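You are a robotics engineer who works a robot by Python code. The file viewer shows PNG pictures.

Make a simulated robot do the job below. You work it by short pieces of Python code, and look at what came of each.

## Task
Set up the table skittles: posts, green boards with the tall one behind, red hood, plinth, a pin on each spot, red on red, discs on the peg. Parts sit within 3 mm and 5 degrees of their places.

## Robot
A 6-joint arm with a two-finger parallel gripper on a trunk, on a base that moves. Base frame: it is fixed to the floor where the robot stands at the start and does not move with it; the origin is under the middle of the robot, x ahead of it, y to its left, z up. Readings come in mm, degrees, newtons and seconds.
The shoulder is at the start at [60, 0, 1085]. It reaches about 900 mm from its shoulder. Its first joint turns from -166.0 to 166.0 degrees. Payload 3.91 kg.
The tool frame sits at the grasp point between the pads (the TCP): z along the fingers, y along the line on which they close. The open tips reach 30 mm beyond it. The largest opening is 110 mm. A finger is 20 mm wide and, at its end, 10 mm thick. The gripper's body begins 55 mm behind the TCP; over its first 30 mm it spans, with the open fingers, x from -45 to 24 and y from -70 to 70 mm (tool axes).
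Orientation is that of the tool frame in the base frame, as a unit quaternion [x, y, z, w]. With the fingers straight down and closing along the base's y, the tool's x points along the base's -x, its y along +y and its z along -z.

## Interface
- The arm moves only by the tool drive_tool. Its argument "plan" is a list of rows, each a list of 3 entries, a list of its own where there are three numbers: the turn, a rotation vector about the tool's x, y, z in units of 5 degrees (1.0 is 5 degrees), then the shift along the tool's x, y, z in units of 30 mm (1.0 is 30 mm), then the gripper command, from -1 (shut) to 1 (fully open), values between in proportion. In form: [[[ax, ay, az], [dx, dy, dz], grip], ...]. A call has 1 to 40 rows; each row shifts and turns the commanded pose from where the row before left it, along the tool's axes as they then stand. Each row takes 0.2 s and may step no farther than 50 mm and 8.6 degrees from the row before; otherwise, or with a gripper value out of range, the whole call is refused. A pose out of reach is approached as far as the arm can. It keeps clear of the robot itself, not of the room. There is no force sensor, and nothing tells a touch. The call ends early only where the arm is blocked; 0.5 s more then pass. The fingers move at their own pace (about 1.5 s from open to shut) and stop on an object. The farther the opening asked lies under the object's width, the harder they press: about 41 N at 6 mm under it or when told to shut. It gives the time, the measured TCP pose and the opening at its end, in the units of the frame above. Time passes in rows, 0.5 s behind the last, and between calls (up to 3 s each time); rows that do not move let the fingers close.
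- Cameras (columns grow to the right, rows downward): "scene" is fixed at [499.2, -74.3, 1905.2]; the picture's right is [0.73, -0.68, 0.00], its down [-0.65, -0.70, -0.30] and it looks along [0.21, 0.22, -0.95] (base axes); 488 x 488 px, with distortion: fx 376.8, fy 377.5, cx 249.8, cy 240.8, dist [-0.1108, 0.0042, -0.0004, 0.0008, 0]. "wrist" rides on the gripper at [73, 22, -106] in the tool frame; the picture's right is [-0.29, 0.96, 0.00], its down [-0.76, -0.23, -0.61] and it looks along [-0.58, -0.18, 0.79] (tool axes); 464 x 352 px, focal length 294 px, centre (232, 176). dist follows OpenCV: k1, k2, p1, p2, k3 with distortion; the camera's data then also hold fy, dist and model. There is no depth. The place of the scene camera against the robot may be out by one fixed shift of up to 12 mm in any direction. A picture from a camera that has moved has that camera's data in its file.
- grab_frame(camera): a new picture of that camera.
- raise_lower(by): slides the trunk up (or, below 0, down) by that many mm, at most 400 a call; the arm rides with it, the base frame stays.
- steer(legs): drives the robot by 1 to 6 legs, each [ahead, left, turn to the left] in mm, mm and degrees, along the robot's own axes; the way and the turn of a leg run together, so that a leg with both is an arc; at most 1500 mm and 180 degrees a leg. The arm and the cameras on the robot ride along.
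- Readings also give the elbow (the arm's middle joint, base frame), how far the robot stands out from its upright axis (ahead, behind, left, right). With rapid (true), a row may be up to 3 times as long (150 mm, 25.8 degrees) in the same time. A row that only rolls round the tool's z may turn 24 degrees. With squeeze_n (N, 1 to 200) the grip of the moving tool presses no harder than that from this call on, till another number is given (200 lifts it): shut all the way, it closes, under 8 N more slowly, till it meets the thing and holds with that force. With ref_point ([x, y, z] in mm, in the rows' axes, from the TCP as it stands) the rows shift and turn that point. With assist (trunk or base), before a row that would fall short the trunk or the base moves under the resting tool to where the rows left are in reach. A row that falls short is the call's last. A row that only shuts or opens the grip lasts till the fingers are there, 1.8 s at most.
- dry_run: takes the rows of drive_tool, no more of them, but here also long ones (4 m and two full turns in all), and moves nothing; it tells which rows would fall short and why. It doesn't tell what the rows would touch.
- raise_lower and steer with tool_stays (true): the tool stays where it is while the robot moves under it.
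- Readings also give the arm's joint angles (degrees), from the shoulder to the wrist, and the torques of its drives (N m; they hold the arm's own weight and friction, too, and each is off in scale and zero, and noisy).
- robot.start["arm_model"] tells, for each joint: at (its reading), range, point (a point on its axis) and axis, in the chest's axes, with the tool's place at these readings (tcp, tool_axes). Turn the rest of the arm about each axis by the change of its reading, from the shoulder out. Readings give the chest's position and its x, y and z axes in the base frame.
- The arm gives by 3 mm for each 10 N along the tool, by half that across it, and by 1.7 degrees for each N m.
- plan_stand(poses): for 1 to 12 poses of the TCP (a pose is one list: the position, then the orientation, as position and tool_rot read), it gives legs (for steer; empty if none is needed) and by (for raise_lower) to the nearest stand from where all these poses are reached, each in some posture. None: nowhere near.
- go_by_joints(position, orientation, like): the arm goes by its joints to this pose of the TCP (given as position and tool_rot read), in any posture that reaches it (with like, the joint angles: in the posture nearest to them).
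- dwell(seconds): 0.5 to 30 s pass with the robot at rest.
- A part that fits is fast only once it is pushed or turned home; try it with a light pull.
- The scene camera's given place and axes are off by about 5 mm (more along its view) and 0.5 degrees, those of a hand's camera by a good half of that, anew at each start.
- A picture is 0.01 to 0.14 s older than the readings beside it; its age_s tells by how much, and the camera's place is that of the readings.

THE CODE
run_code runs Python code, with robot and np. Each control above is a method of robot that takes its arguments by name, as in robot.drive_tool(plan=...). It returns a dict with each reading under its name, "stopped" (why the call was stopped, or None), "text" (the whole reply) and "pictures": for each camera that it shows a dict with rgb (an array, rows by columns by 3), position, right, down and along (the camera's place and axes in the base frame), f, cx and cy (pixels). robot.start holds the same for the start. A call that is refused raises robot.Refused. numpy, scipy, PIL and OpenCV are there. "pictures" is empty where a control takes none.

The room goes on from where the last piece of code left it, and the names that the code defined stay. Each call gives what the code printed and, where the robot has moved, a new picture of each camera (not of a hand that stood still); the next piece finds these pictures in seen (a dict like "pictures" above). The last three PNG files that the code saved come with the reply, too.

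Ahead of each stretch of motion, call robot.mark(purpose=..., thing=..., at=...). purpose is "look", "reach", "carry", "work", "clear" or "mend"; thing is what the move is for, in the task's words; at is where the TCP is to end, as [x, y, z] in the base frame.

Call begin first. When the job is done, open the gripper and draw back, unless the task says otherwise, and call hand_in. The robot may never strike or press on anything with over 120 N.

Request:
begin()

```text
The code runs in /workdir/runs/start0.
time: 0.0
position: [390.8, -69.8, 1147.2]
tool_rot: [-0.001, 1.0, 0.0, 0.0]
gripper_width: 110.1
joint angles: [12.0, 7.2, 0.0, 94.6, 0.0, 78.2, -12.1]
joint torques: [-0.16, -8.39, 0.16, -5.8, -0.02, -0.21, -0.05]
elbow: [75.8, -2.5, 1450.9]
trunk travel left (down, up): [-525.0, 65.0]
robot x, y, heading: [0.9, 3.9, -0.1]
stands out: [437.0, 296.0, 296.0, 296.0]
chest position: [1.9, 0.3, 1084.5]
chest axes: [[1.0, 0.0, -0.0003], [0.0, 1.0, -0.0003], [0.0003, 0.0003, 1.0]]
at 0 s; pictures: scene, wrist
```

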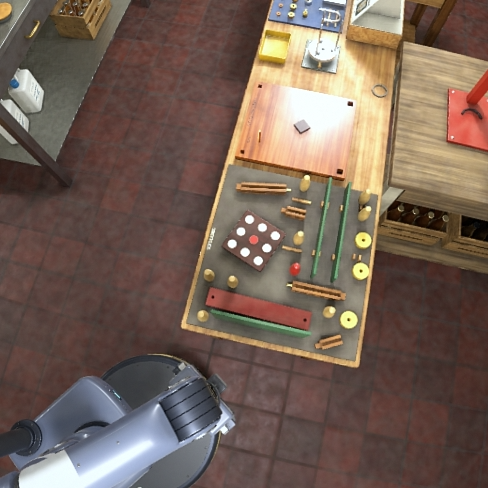

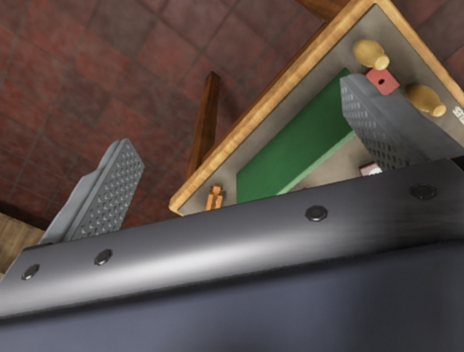

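```python
import cv2, json
from PIL import Image
s=robot.start
for k,v in s.items():
    if k!='pictures': print(k, v)
for c,p in s['pictures'].items():
    print(c,{k:(v if k!='rgb' else v.shape) for k,v in p.items()})
sc=s['pictures']['scene']['rgb']
Image.fromarray(sc[150:380,170:400]).resize((1380,1380),Image.LANCZOS).save('a.png')
Image.fromarray(sc[0:200,210:410]).resize((1200,1200),Image.LANCZOS).save('b.png')
import os; print(os.listdir('.'))
```

```text
stopped None
text time: 0.0
position: [390.8, -69.8, 1147.2]
tool_rot: [-0.001, 1.0, 0.0, 0.0]
gripper_width: 110.1
joint angles: [12.0, 7.2, 0.0, 94.6, 0.0, 78.2, -12.1]
joint torques: [-0.16, -8.39, 0.16, -5.8, -0.02, -0.21, -0.05]
elbow: [75.8, -2.5, 1450.9]
trunk travel left (down, up): [-525.0, 65.0]
robot x, y, heading: [0.9, 3.9, -0.1]
stands out: [437.0, 296.0, 296.0, 296.0]
chest position: [1.9, 0.3, 1084.5]
chest axes: [[1.0, 0.0, -0.0003], [0.0, 1.0, -0.0003], [0.0003, 0.0003, 1.0]]
time 0.0
position [390.8, -69.8, 1147.2]
tool_rot [-0.001, 1.0, 0.0, 0.0]
gripper_width 110.1
joint angles [12.0, 7.2, 0.0, 94.6, 0.0, 78.2, -12.1]
joint torques [-0.16, -8.39, 0.16, -5.8, -0.02, -0.21, -0.05]
elbow [75.8, -2.5, 1450.9]
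trunk travel left (down, up) [-525.0, 65.0]
robot x, y, heading [0.9, 3.9, -0.1]
stands out [437.0, 296.0, 296.0, 296.0]
chest position [1.9, 0.3, 1084.5]
chest axes [[1.0, 0.0, -0.0003], [0.0, 1.0, -0.0003], [0.0003, 0.0003, 1.0]]
arm_model {'at': [12.0, 7.19, 0.0, 94.62, -0.01, 78.17, -12.06], 'range': [[-164.0, 164.0], [-84.0, 118.0], [0.0, 0.0], [2.0, 152.0], [-164.0, 164.0], [-115.0, 115.0], [-172.0, 172.0]], 'point': [[59.8, -0.3, -165.5], [59.7, -0.4, 0.2], [73.1, -3.2, 108.5], [75.1, -3.8, 365.1], [172.0, -24.4, 313.7], [390.8, -70.8, 267.0], [390.8, -70.8, 197.0]], 'axis': [[0.0003, 0.0003, -1.0], [0.208, 0.9781, 0.0004], [0.0, 0.0, 0.0], [0.208, 0.9781, 0.0004], [0.9575, -0.2035, -0.2046], [0.2079, 0.9781, 0.0003], [0.0004, 0.0002, -1.0]], 'slides': [False, False, False, False, False, False, False], 'tcp': [390.9, -70.8, 62.0], 'tool_axes': [[-1.0, -0.001, -0.0004], [-0.001, 1.0, 0.0002], [0.0004, 0.0002, -1.0]]}
scene {'position': array([ 499.2,  -74.3, 1905.2]), 'right': array([ 0.7316, -0.6817,  0.    ]), 'down': array([-0.6496, -0.6972, -0.3031]), 'along': array([ 0.2067,  0.2218, -0.9529]), 'f': 376.8, 'cx': 249.8, 'cy': 240.8, 'fy': 377.5, 'dist': array([-0.1108,  0.0042, -0.0004,  0.0008,  0.    ]), 'model': 'radial', 'age_s': 0.041, 'rgb': (488, 488, 3)}
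wrist {'position': array([ 319.6,  -46.7, 1253. ]), 'right': array([2.884e-01, 9.575e-01, 2.000e-04]), 'down': array([ 0.7598, -0.229 ,  0.6085]), 'along': array([ 0.5827, -0.1754, -0.7936]), 'f': 294.5, 'cx': 232.0, 'cy': 176.0, 'age_s': 0.031, 'rgb': (352, 464, 3)}
['now.json', '.link', '.new', 'a.png', '.mark', '.shown', 'printed.txt', 'pics', 'b.png']
at 0 s; pictures: a.png, b.png
```

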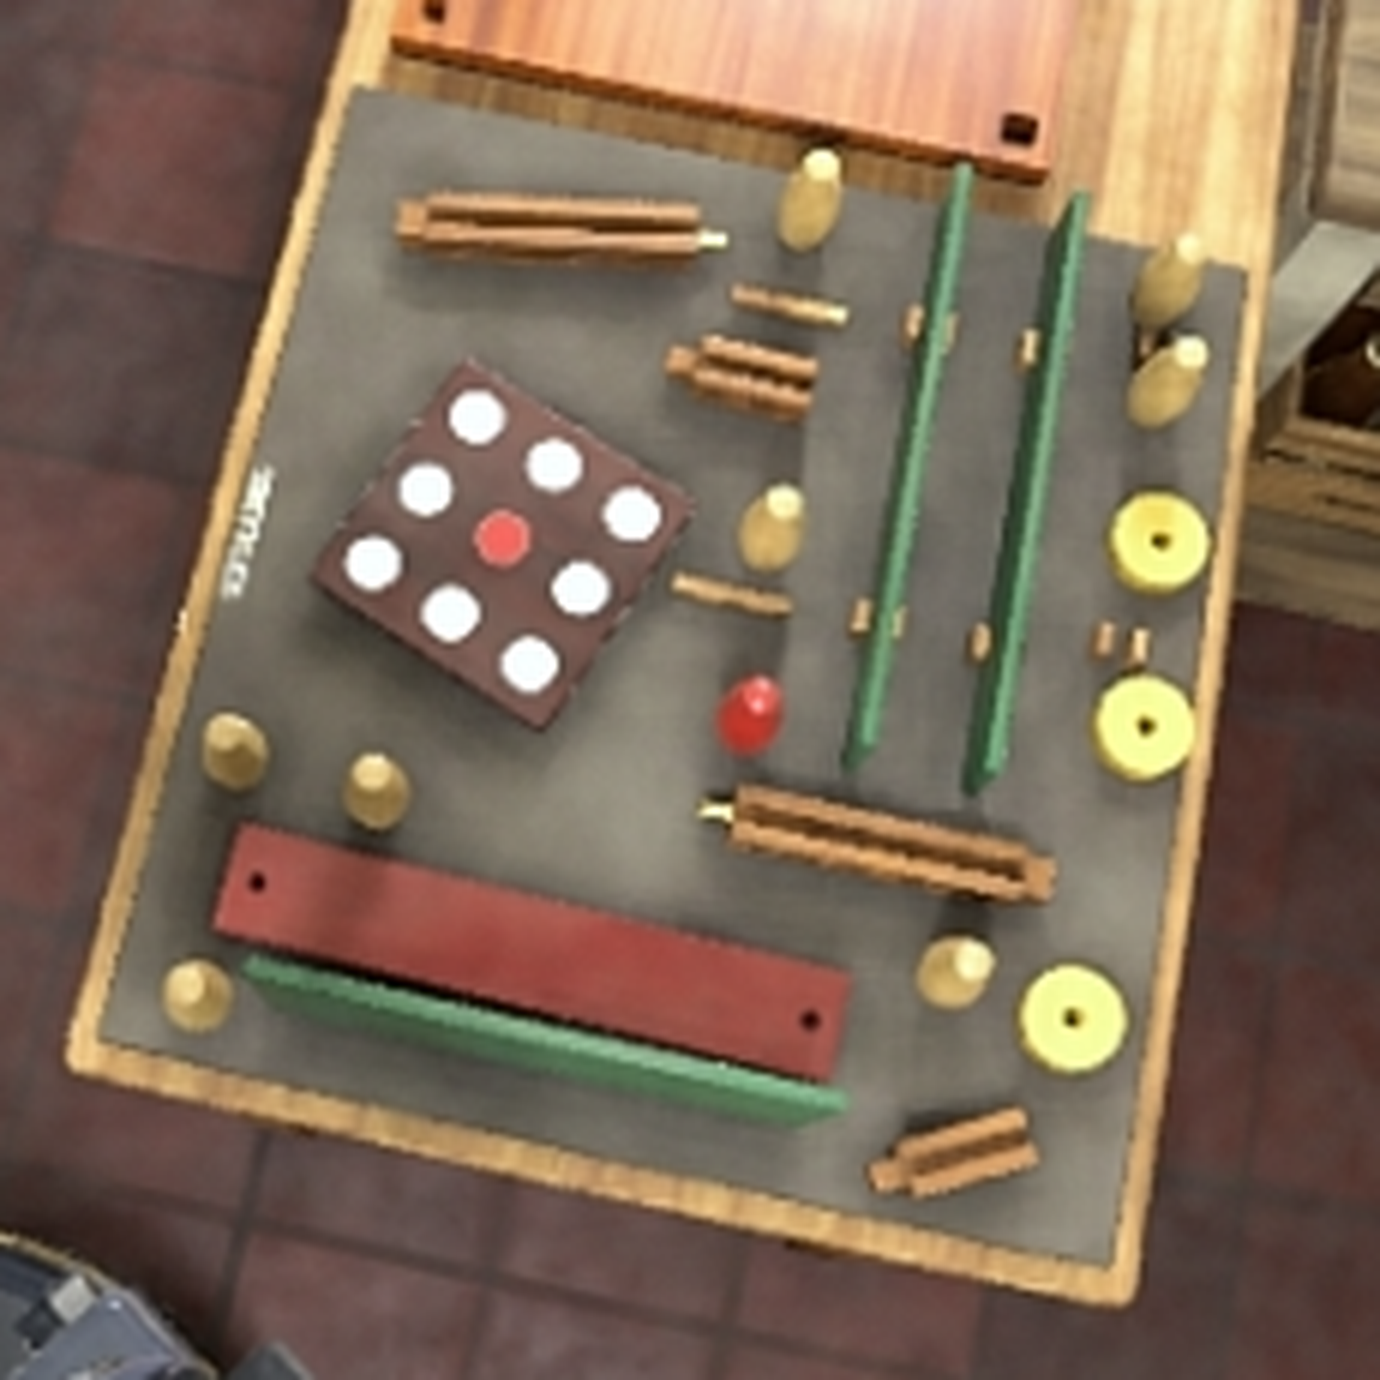

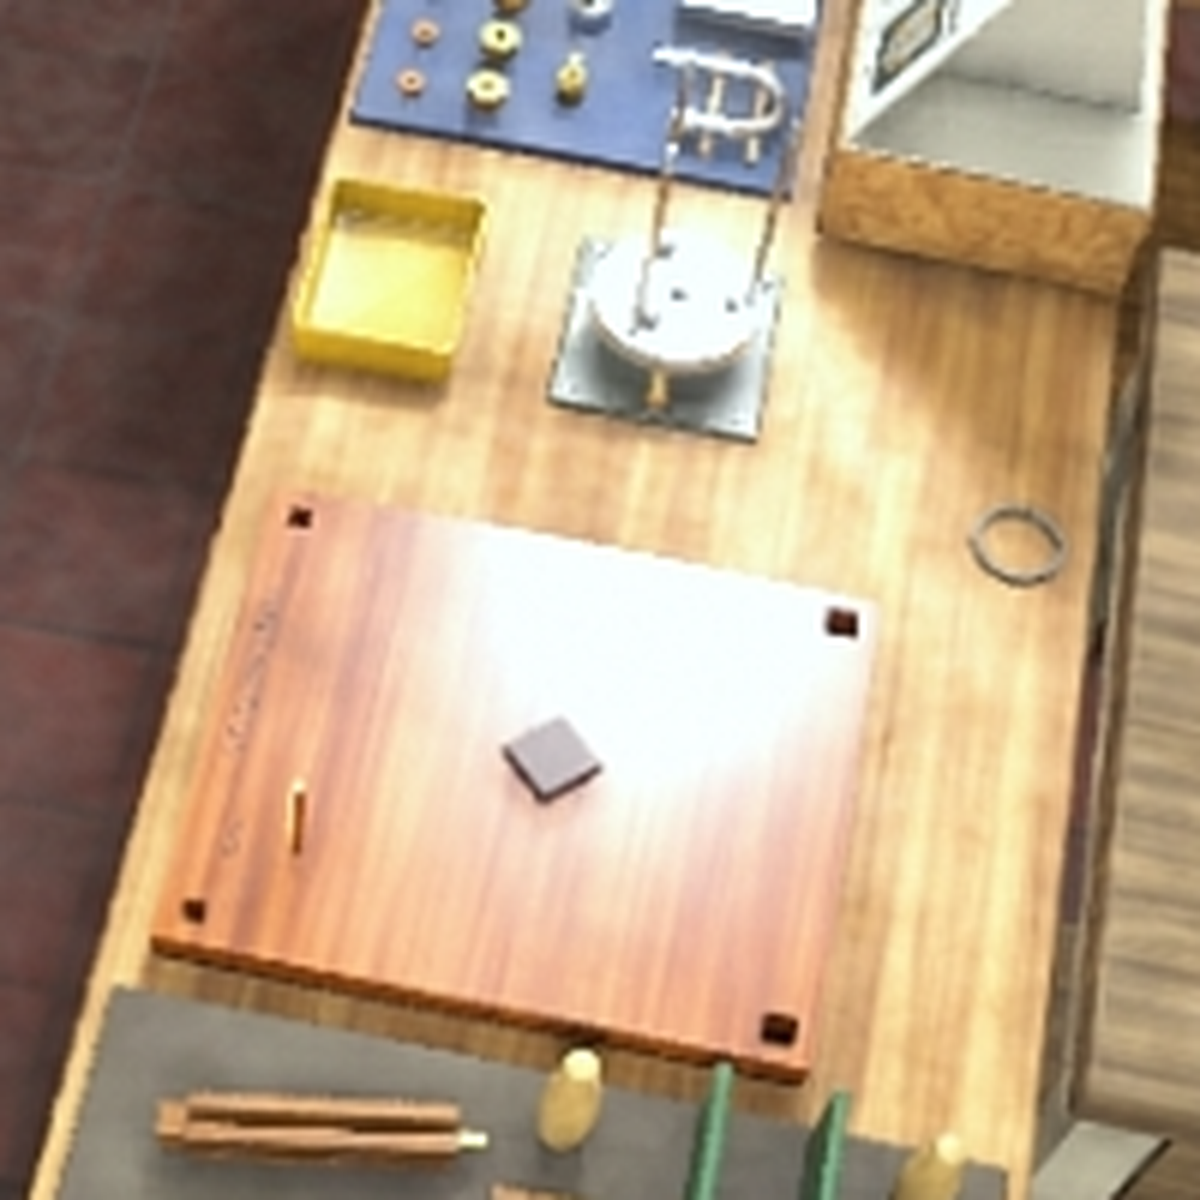

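```python
from scipy.spatial.transform import Rotation as Rot
from scipy.optimize import least_squares
np.set_printoptions(precision=1,suppress=True,linewidth=160)
def grab(cam,n=6):
    ps=[robot.grab_frame(camera=cam)['pictures'][cam] for i in range(n)]
    p=dict(ps[-1]); p['rgb']=np.mean([q['rgb'].astype(float) for q in ps],0).round().astype(np.uint8)
    return p
def Kd(p):
    K=np.array([[p['f'],0,p['cx']],[0,p.get('fy',p['f']),p['cy']],[0,0,1.]])
    return K,np.array(p.get('dist',np.zeros(5)),float)
def Rc(p): 
    R=np.array([p['right'],p['down'],p['along']]).T
    u,_,vt=np.linalg.svd(R); return u@vt
def ray(p,uv):
    K,d=Kd(p)
    xy=cv2.undistortPointsIter(np.array(uv,float).reshape(-1,1,2),K,d,None,None,(3,50,1e-9)).reshape(-1,2)
    v=np.c_[xy,np.ones(len(xy))]@Rc(p).T
    return v/np.linalg.norm(v,axis=1)[:,None]
def onz(p,uv,z):
    v=ray(p,uv); o=np.array(p['position']); t=(z-o[2])/v[:,2]
    r=o+v*t[:,None]
    return r[0] if np.ndim(uv)==1 else r
def proj(p,X):
    K,d=Kd(p); X=np.array(X,float); Y=(X.reshape(-1,3)-p['position'])@Rc(p)
    r=cv2.projectPoints(Y,np.zeros(3),np.zeros(3),K,d)[0].reshape(-1,2)
    return r[0] if X.ndim==1 else r
def tri(obs):
    A=np.zeros((3,3));b=np.zeros(3)
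    for p,uv in obs:
        v=ray(p,uv)[0];M=np.eye(3)-np.outer(v,v);A+=M;b+=M@p['position']
    X=np.linalg.solve(A,b)
    return X,[proj(p,X)-uv for p,uv in obs]
def zoom(p,x0,y0,x1,y1,s,name,grid=10,pts=None,lines=None,gamma=1.0):
    im=p['rgb'] if isinstance(p,dict) else p
    M=np.array([[s,0,-s*x0],[0,s,-s*y0]],float)
    o=cv2.warpAffine(im,M,(int((x1-x0)*s),int((y1-y0)*s)),flags=cv2.INTER_CUBIC)
    if gamma!=1: o=(255*(o/255.)**gamma).astype(np.uint8)
    o=np.ascontiguousarray(o)
    if grid:
        for x in range(int(np.ceil(x0/grid))*grid,int(x1),grid):
            X=int((x-x0)*s);cv2.line(o,(X,0),(X,8),(0,255,255),1);cv2.putText(o,str(x),(X-12,22),0,0.4,(0,255,255),1)
            for y in range(int(np.ceil(y0/grid))*grid,int(y1),grid):
                cv2.circle(o,(X,int((y-y0)*s)),1,(0,255,255),-1)
        for y in range(int(np.ceil(y0/grid))*grid,int(y1),grid):
            Y=int((y-y0)*s);cv2.line(o,(0,Y),(8,Y),(0,255,255),1);cv2.putText(o,str(y),(10,Y+4),0,0.4,(0,255,255),1)
    if pts is not None:
        for u,v in np.reshape(pts,(-1,2)):
            cv2.drawMarker(o,(int(round((u-x0)*s)),int(round((v-y0)*s))),(255,0,255),0,9,1)
    if lines is not None:
        for L in lines:
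            q=((np.array(L)-[x0,y0])*s*16).round().astype(np.int32)
            cv2.polylines(o,[q],False,(255,0,255),1,cv2.LINE_AA,4)
    Image.fromarray(o).save(name)
S0=grab('scene',16);W0=grab('wrist',8)
print(robot.grab_frame(camera='scene')['text'])
zoom(W0,150,0,464,230,4,'a.png',grid=20)
zoom(S0,175,260,290,350,11,'b.png')
zoom(S0,280,270,385,375,11,'c.png')
```

```text
taken
at 0 s; pictures: a.png, b.png, c.png
```

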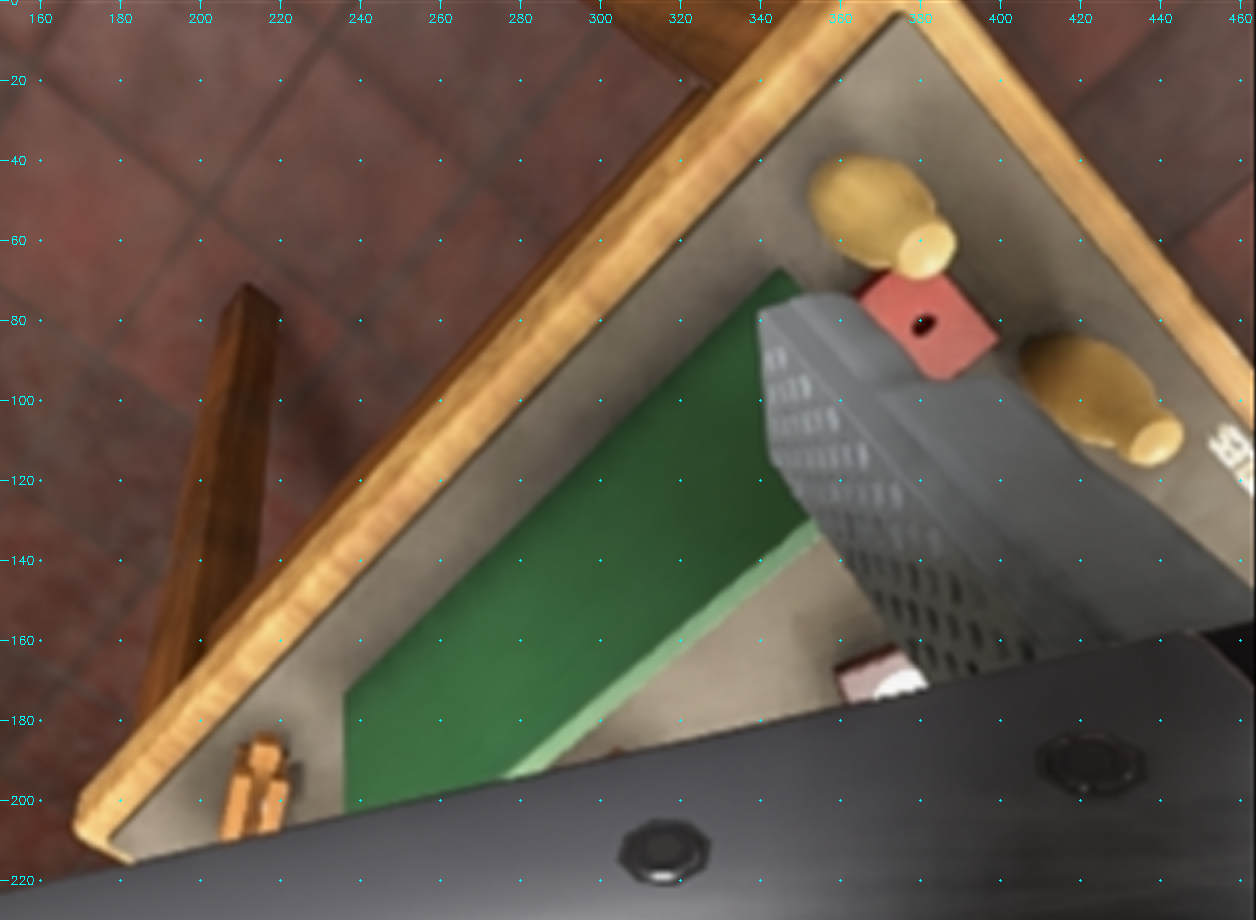

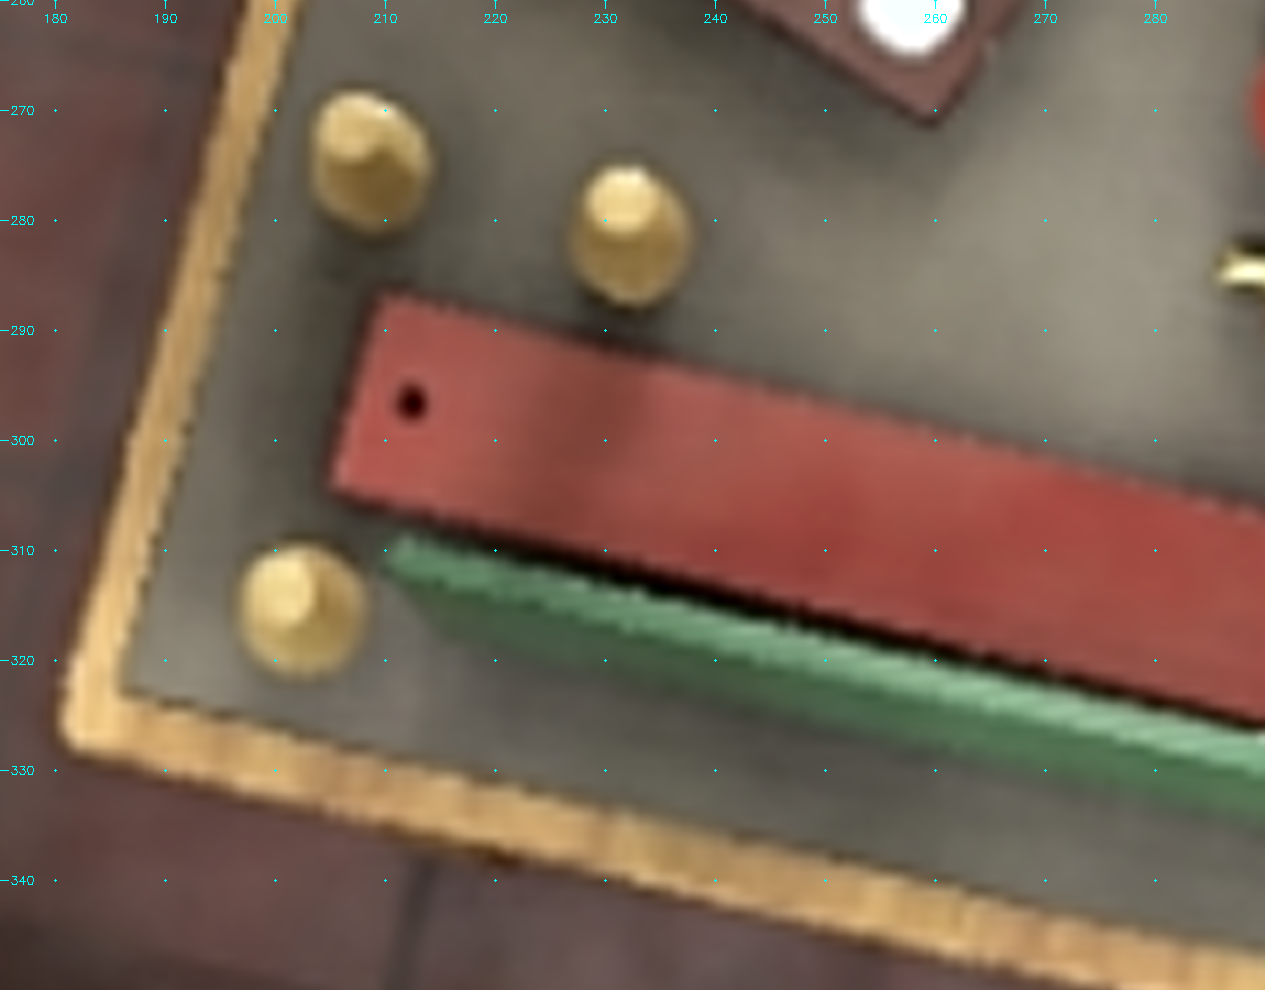

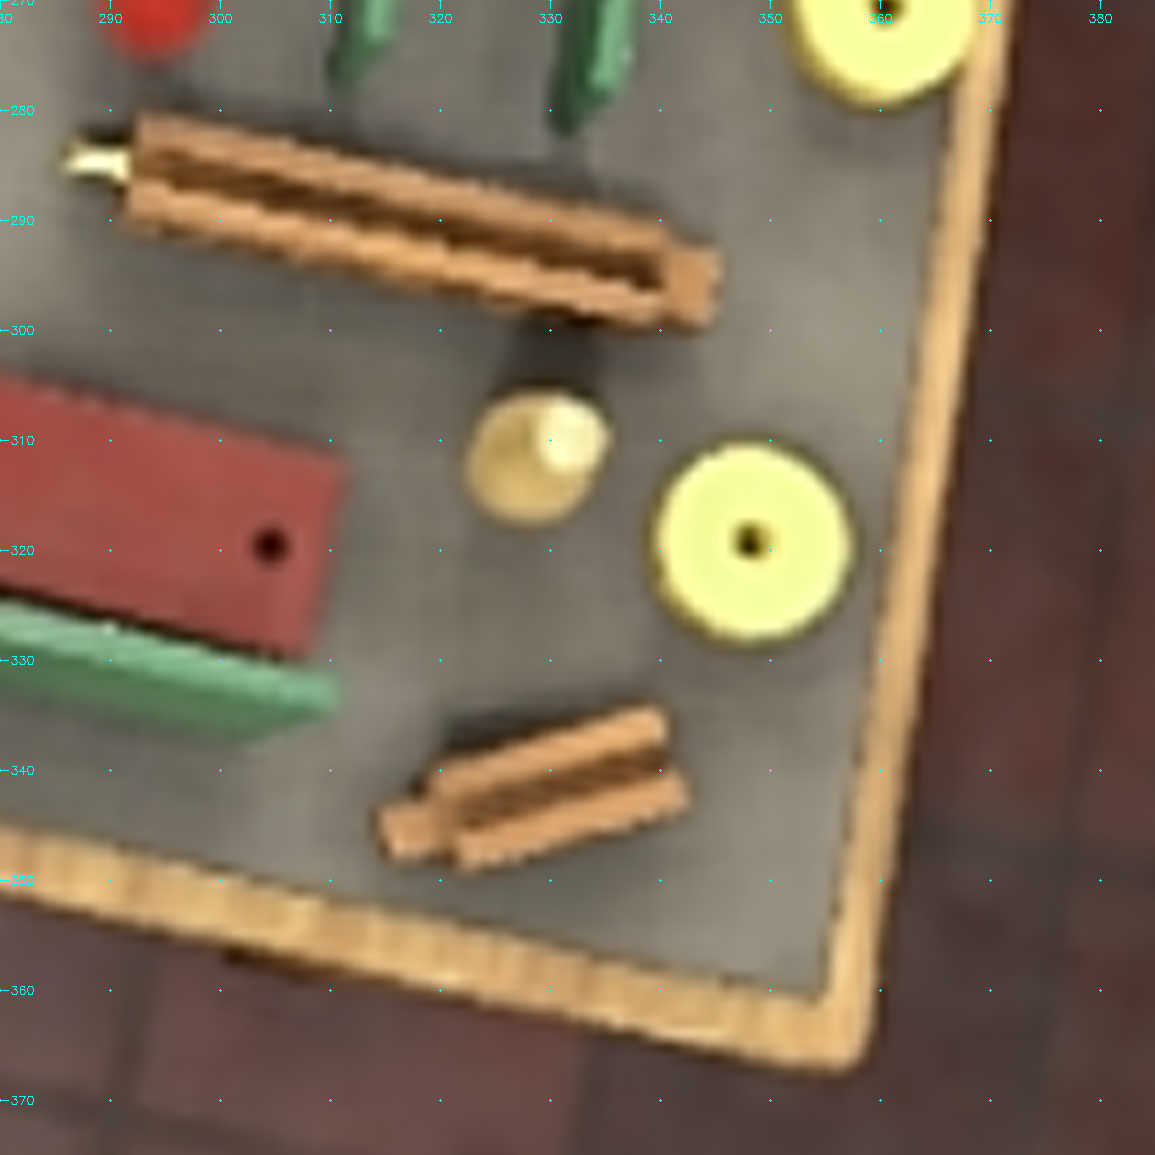

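```python
for n,a,b in [('matc1',(185.8,323),(374.5,2.5)),('matc2',(354.5,361),(177,209.5)),('pin1top',(200.5,314),(381.7,62.5)),('pin2top',(206.6,271.5),(439,109.5)),('hoodhole',(212.4,296.5),(381,81)),('hoodc',(209.3,286.3),(399.5,84.5)),('gb1',(303,337.5),(236,173.5)),('plinth',(259.7,271.5),(359,167))]:
    print(n,tri([(S0,a),(W0,b)]))
zoom(S0,205,155,315,280,10,'a.png')
zoom(S0,280,165,385,285,10,'b.png')
zoom(S0,225,70,370,190,9,'c.png',gamma=1.5)
```

```text
matc1 (array([432.1, 129.3, 777.8]), [array([0.6, 0.2]), array([ 1.2, -1. ])])
matc2 (array([ 713. , -286.6,  791.1]), [array([0.3, 0.9]), array([1.3, 0.1])])
pin1top (array([482.8, 104.4, 867.4]), [array([0.4, 0.2]), array([ 1. , -0.7])])
pin2top (array([573.9, 182.8, 866.5]), [array([0.5, 0.2]), array([ 1.2, -0.6])])
hoodhole (array([541.5, 131.1, 797.6]), [array([0.5, 0.2]), array([ 1.1, -0.6])])
hoodc (array([555.3, 159.6, 797.9]), [array([0.7, 0.3]), array([ 1.6, -0.9])])
gb1 (array([ 652.4, -136.4,  795.5]), [array([0.4, 0.7]), array([ 1.1, -0.1])])
plinth (array([693.7,  89. , 808.5]), [array([0.5, 0.3]), array([ 1. , -0.3])])
at 0 s; pictures: a.png, b.png, c.png
```

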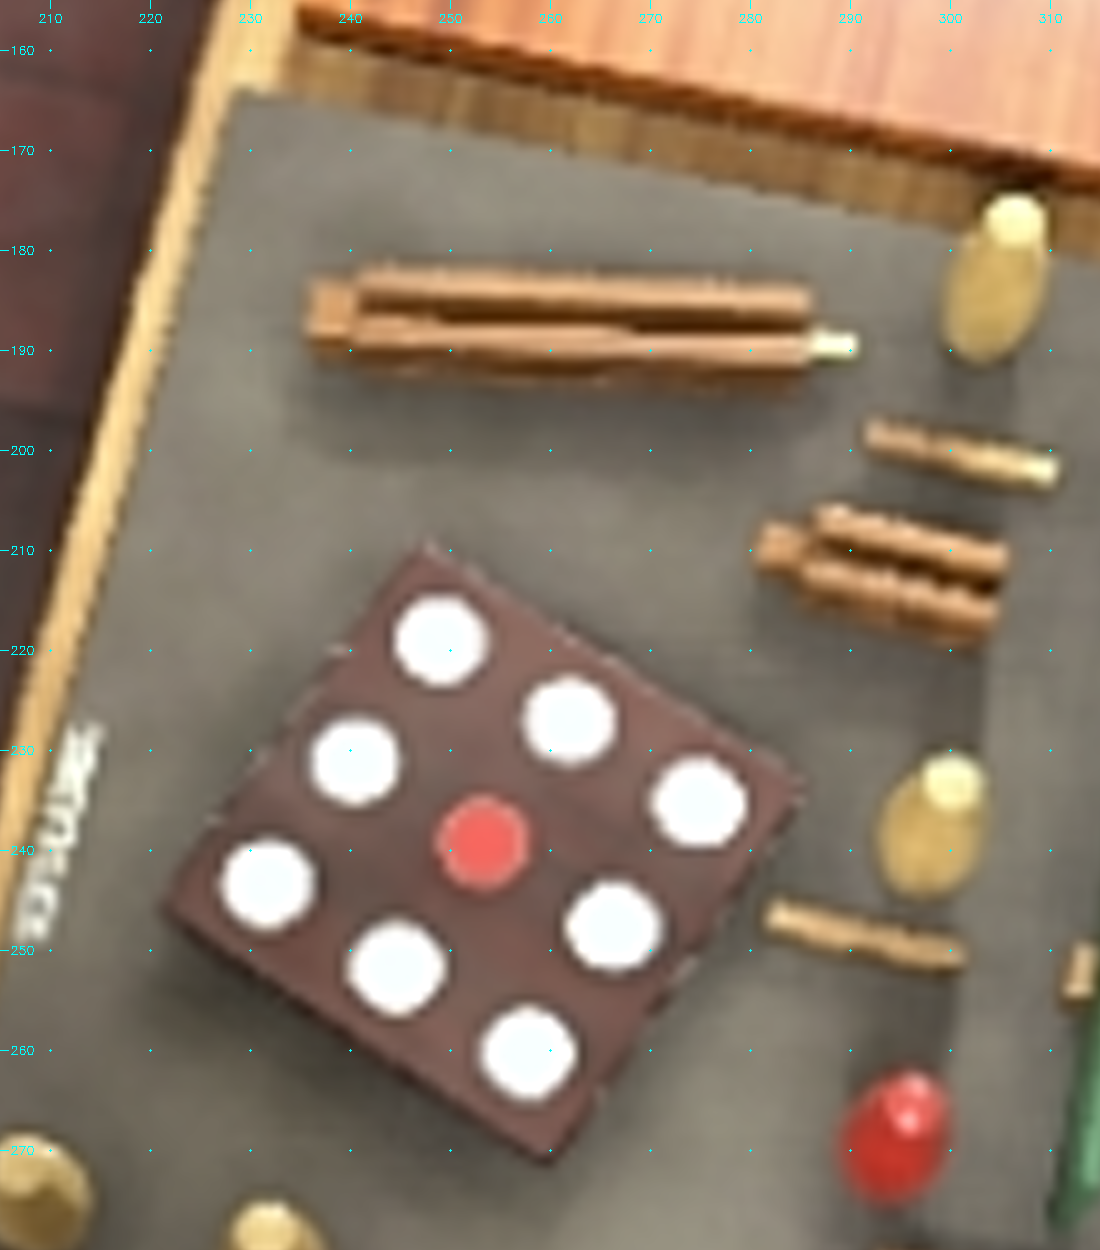

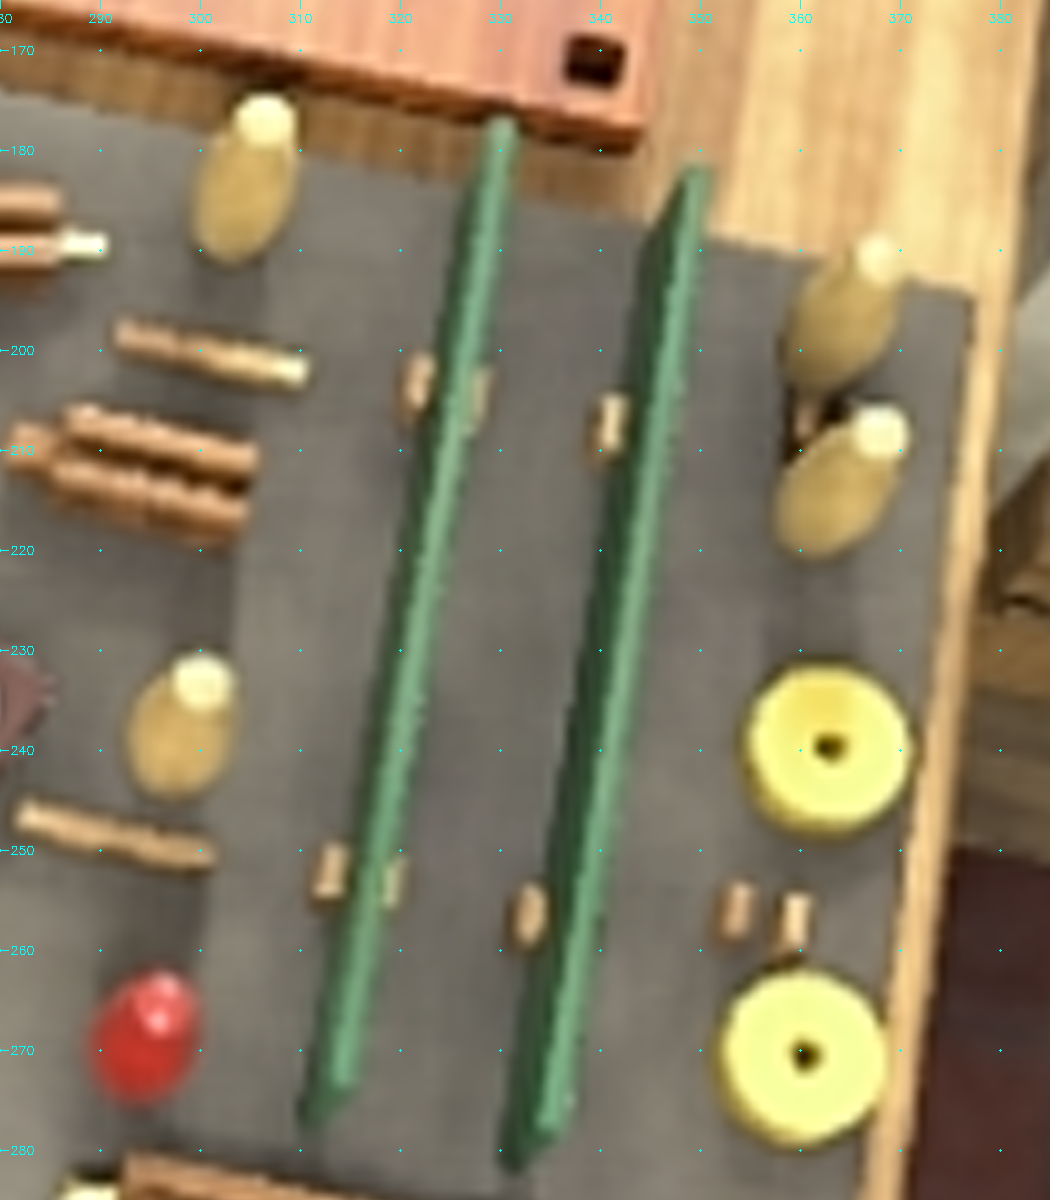

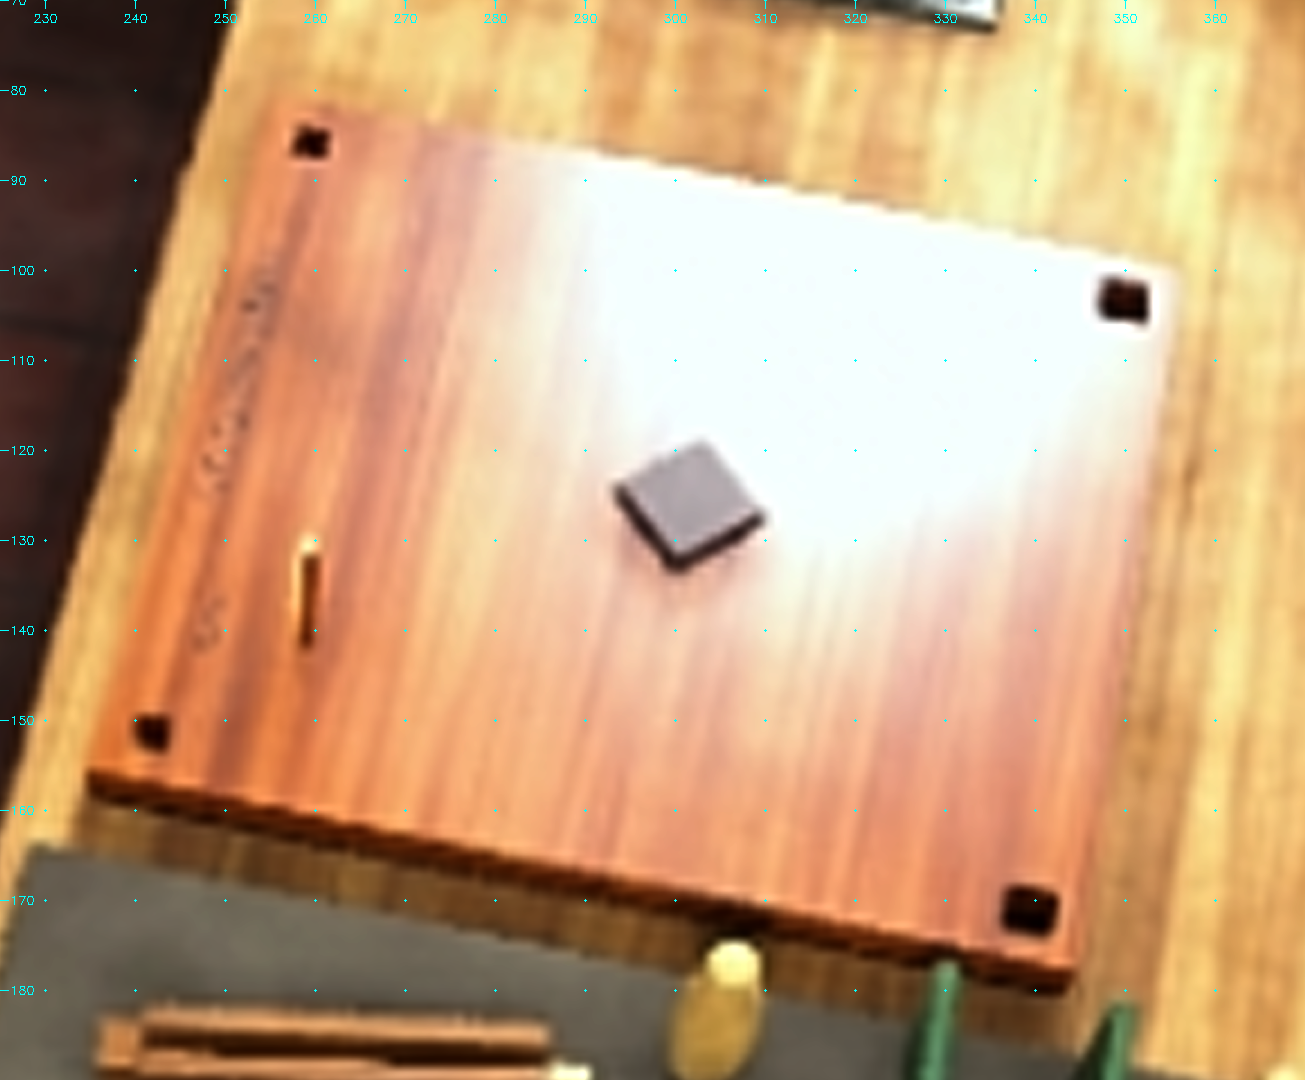

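```python
z=785
for n,a in [('m1',(185.8,323)),('m2',(354.5,361)),('m3',(228,163.8)),('m4',(377.3,194.5)),('tedge1',(181,326)),('tedge2',(251,72)),('tedge3',(272,0))]: print(n,onz(S0,a,z))
for n,a in [('h1',(242,151.3)),('h2',(259.5,85.7)),('h3',(349.8,103.3)),('h4',(339.3,171)),('boss',(301.7,125))]: print(n,onz(S0,a,805))
def ortho(p,O,ang,u0,u1,v0,v1,z,s,name,grid=50,pts=None):
    # picture right = u, up = v
    a=np.radians(ang);eu=np.array([np.cos(a),np.sin(a),0]);ev=np.array([-np.sin(a),np.cos(a),0])
    U,V=np.meshgrid(np.arange(u0,u1,1/s),np.arange(v1,v0,-1/s))
    X=np.array([O[0],O[1],z])+U[...,None]*eu+V[...,None]*ev
    Y=(X-p['position'])@Rc(p);K,d=Kd(p)
    x=Y[...,0]/Y[...,2];y=Y[...,1]/Y[...,2];r2=x*x+y*y;k=1+d[0]*r2+d[1]*r2*r2
    xd=x*k+2*d[2]*x*y+d[3]*(r2+2*x*x);yd=y*k+d[2]*(r2+2*y*y)+2*d[3]*x*y
    mx=(K[0,0]*xd+K[0,2]).astype(np.float32);my=(K[1,1]*yd+K[1,2]).astype(np.float32)
    mx[Y[...,2]<=0]=-100
    o=cv2.remap(p['rgb'],mx,my,cv2.INTER_CUBIC)
    if grid:
        for u in range(int(np.ceil(u0/grid))*grid,int(u1),grid):
            cv2.putText(o,str(u),(int((u-u0)*s)-10,12),0,0.4,(0,255,255),1)
            for v in range(int(np.ceil(v0/grid))*grid,int(v1),grid):
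                cv2.circle(o,(int(round((u-u0)*s)),int(round((v1-v)*s))),1,(0,255,255),-1)
        for v in range(int(np.ceil(v0/grid))*grid,int(v1),grid): cv2.putText(o,str(v),(2,int((v1-v)*s)+4),0,0.4,(0,255,255),1)
    if pts is not None:
        for u,v in np.reshape(pts,(-1,2)): cv2.drawMarker(o,(int(round((u-u0)*s)),int(round((v1-v)*s))),(255,0,255),0,9,1)
    if name: Image.fromarray(o).save(name)
    return o
m1=onz(S0,(185.8,323),z);m3=onz(S0,(228,163.8),z);ang=np.degrees(np.arctan2(*(m3-m1)[1::-1]));print(ang)
ortho(S0,m1,ang+180,-1300,150,-100,700,785,0.9,'a.png',grid=100);
ortho(S0,m1,ang+180,-1500,700,-1200,800,0,0.55,'b.png',grid=200);
```

```text
m1 [431.6 129.5 785. ]
m2 [ 715.3 -285.3  785. ]
m3 [873.  434.2 785. ]
m4 [1158.2   17.   785. ]
tedge1 [415.4 132.4 785. ]
tedge2 [1195.4  666.6  785. ]
tedge3 [1526.   892.7  785. ]
h1 [931.9 428.3 805. ]
h2 [1162.2  586.3  805. ]
h3 [1346.9  314.1  805. ]
h4 [1117.  157.  805.]
boss [1153.   365.5  805. ]
34.61808101010161
at 0 s; pictures: a.png, b.png
```

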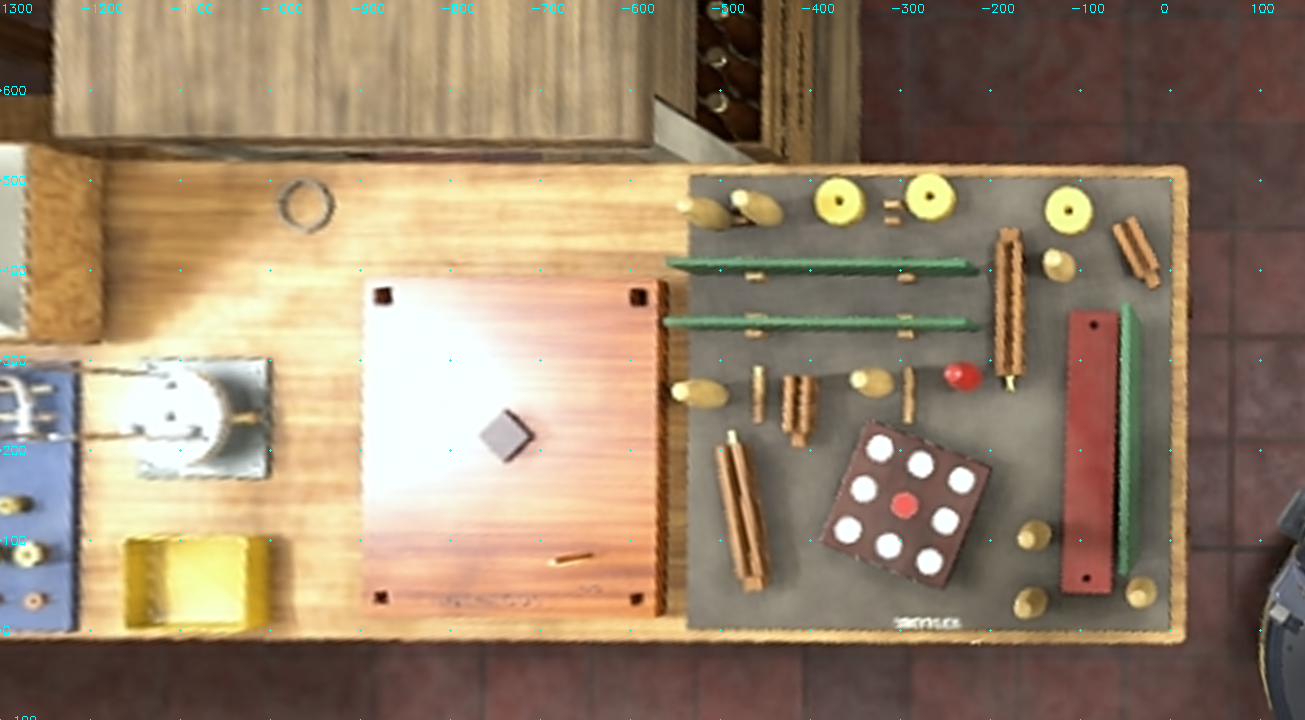

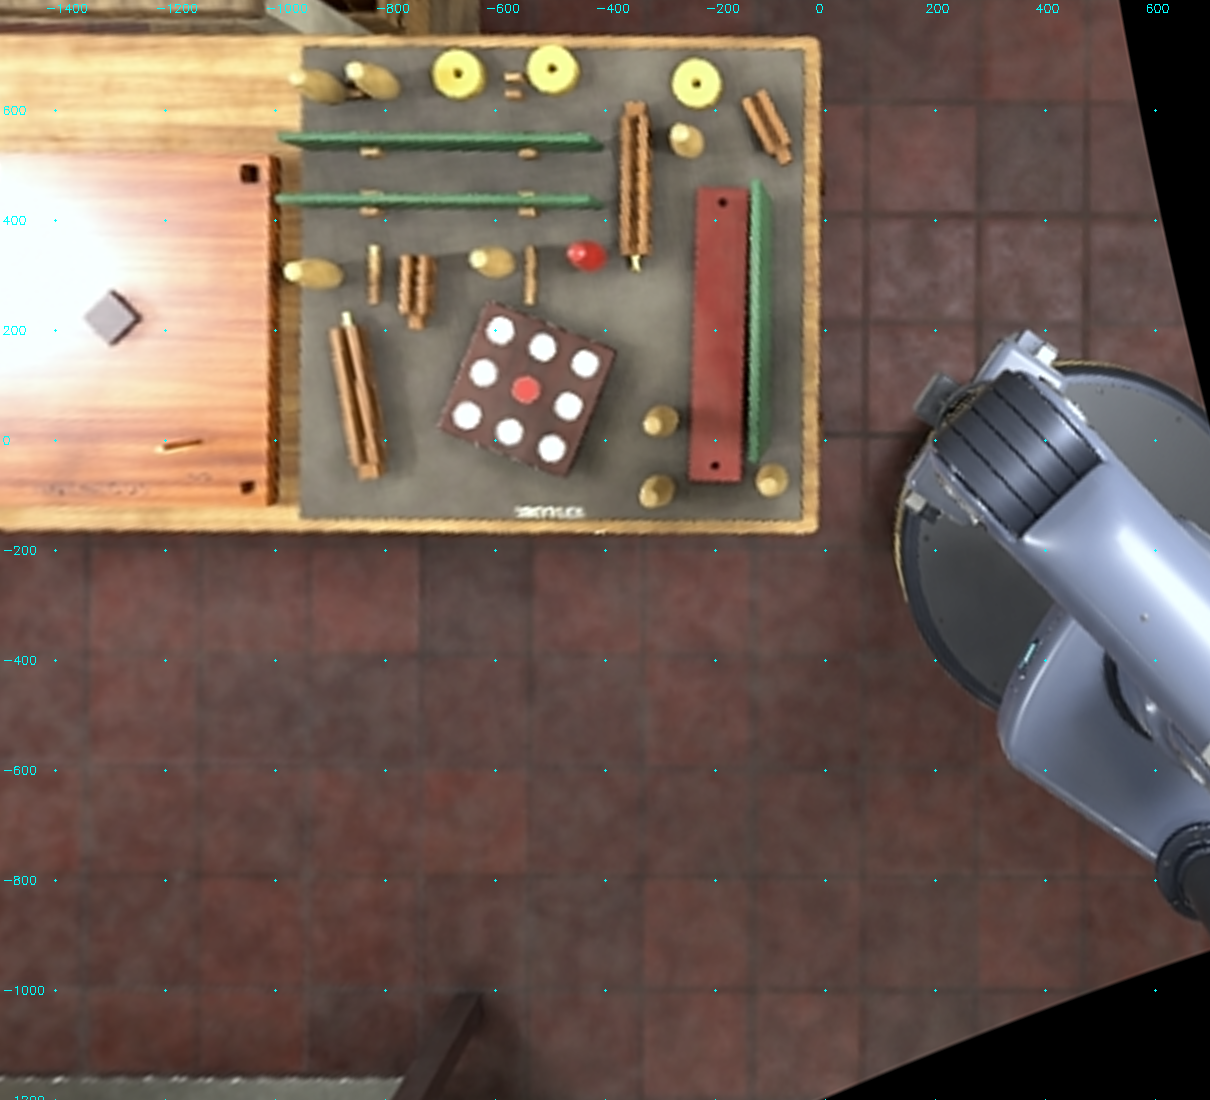

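```python
import time
ANG=np.radians(214.6);O2=np.array([431.6,129.5,0])
RT=Rot.from_euler('z',ANG).as_matrix()
def t2b(x): return np.array(x,float)@RT.T+O2
def b2t(x): return (np.array(x,float)-O2)@RT
def pose(r): return np.array(r['position'],float),Rot.from_quat(r['tool_rot']).as_matrix()
am=robot.start['arm_model']
JI=[0,1,3,4,5,6]
AX=np.array(am['axis'])[JI];AX/=np.linalg.norm(AX,axis=1)[:,None];PT=np.array(am['point'])[JI];Q0=np.array(am['at'])[JI];RG=np.array(am['range'])[JI]
def fk(q,pts=False):
    R=np.eye(3);t=np.zeros(3);P=[]
    for i in range(6):
        P.append(R@PT[i]+t)
        Ri=Rot.from_rotvec(AX[i]*np.radians(q[i]-Q0[i])).as_matrix()
        t=t+R@(PT[i]-Ri@PT[i]);R=R@Ri
    p=R@am['tcp']+t;Rt=R@np.array(am['tool_axes']).T
    return (p,Rt,np.array(P)) if pts else (p,Rt)
print(fk([0,0,0,0,0,0],True))
p,R=pose(robot.start)
CAMP=R.T@(W0['position']-p);CAMR=R.T@Rc(W0)
print(CAMP,np.round(CAMR,4).tolist())
def fingers(w):
    L=[]
    for s in (-1,1):
        y=s*w/2;y2=s*(w/2+10)
        L.append([[-10,y,-30],[-10,y,30],[10,y,30],[10,y,-30]]);L.append([[10,y,30],[10,y2,30],[10,y2,0]])
    return L
L=[proj(W0,np.array(l)@R.T+p) for l in fingers(110.1)]
zoom(W0,20,120,180,260,7,'a.png',lines=L);zoom(W0,320,55,464,185,7,'b.png',lines=L)
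zoom(S0,0,330,260,488,5,'c.png',grid=20)
```

```text
(array([ 59.6,  -0.6, 905.2]), array([[ 1., -0., -0.],
       [ 0.,  1., -0.],
       [ 0.,  0.,  1.]]), array([[  59.8,   -0.3, -165.5],
       [  59.7,   -0.4,    0.2],
       [  29.7,   -0.5,  364.2],
       [  59.7,   -0.6,  471.7],
       [  59.6,   -0.5,  700.2],
       [  59.6,   -0.6,  770.2]]))
[  71.2   23.2 -105.8] [[-0.2903, -0.7593, -0.5823], [0.9569, -0.2305, -0.1765], [-0.0002, -0.6085, 0.7936]]
at 0 s; pictures: a.png, b.png, c.png
```

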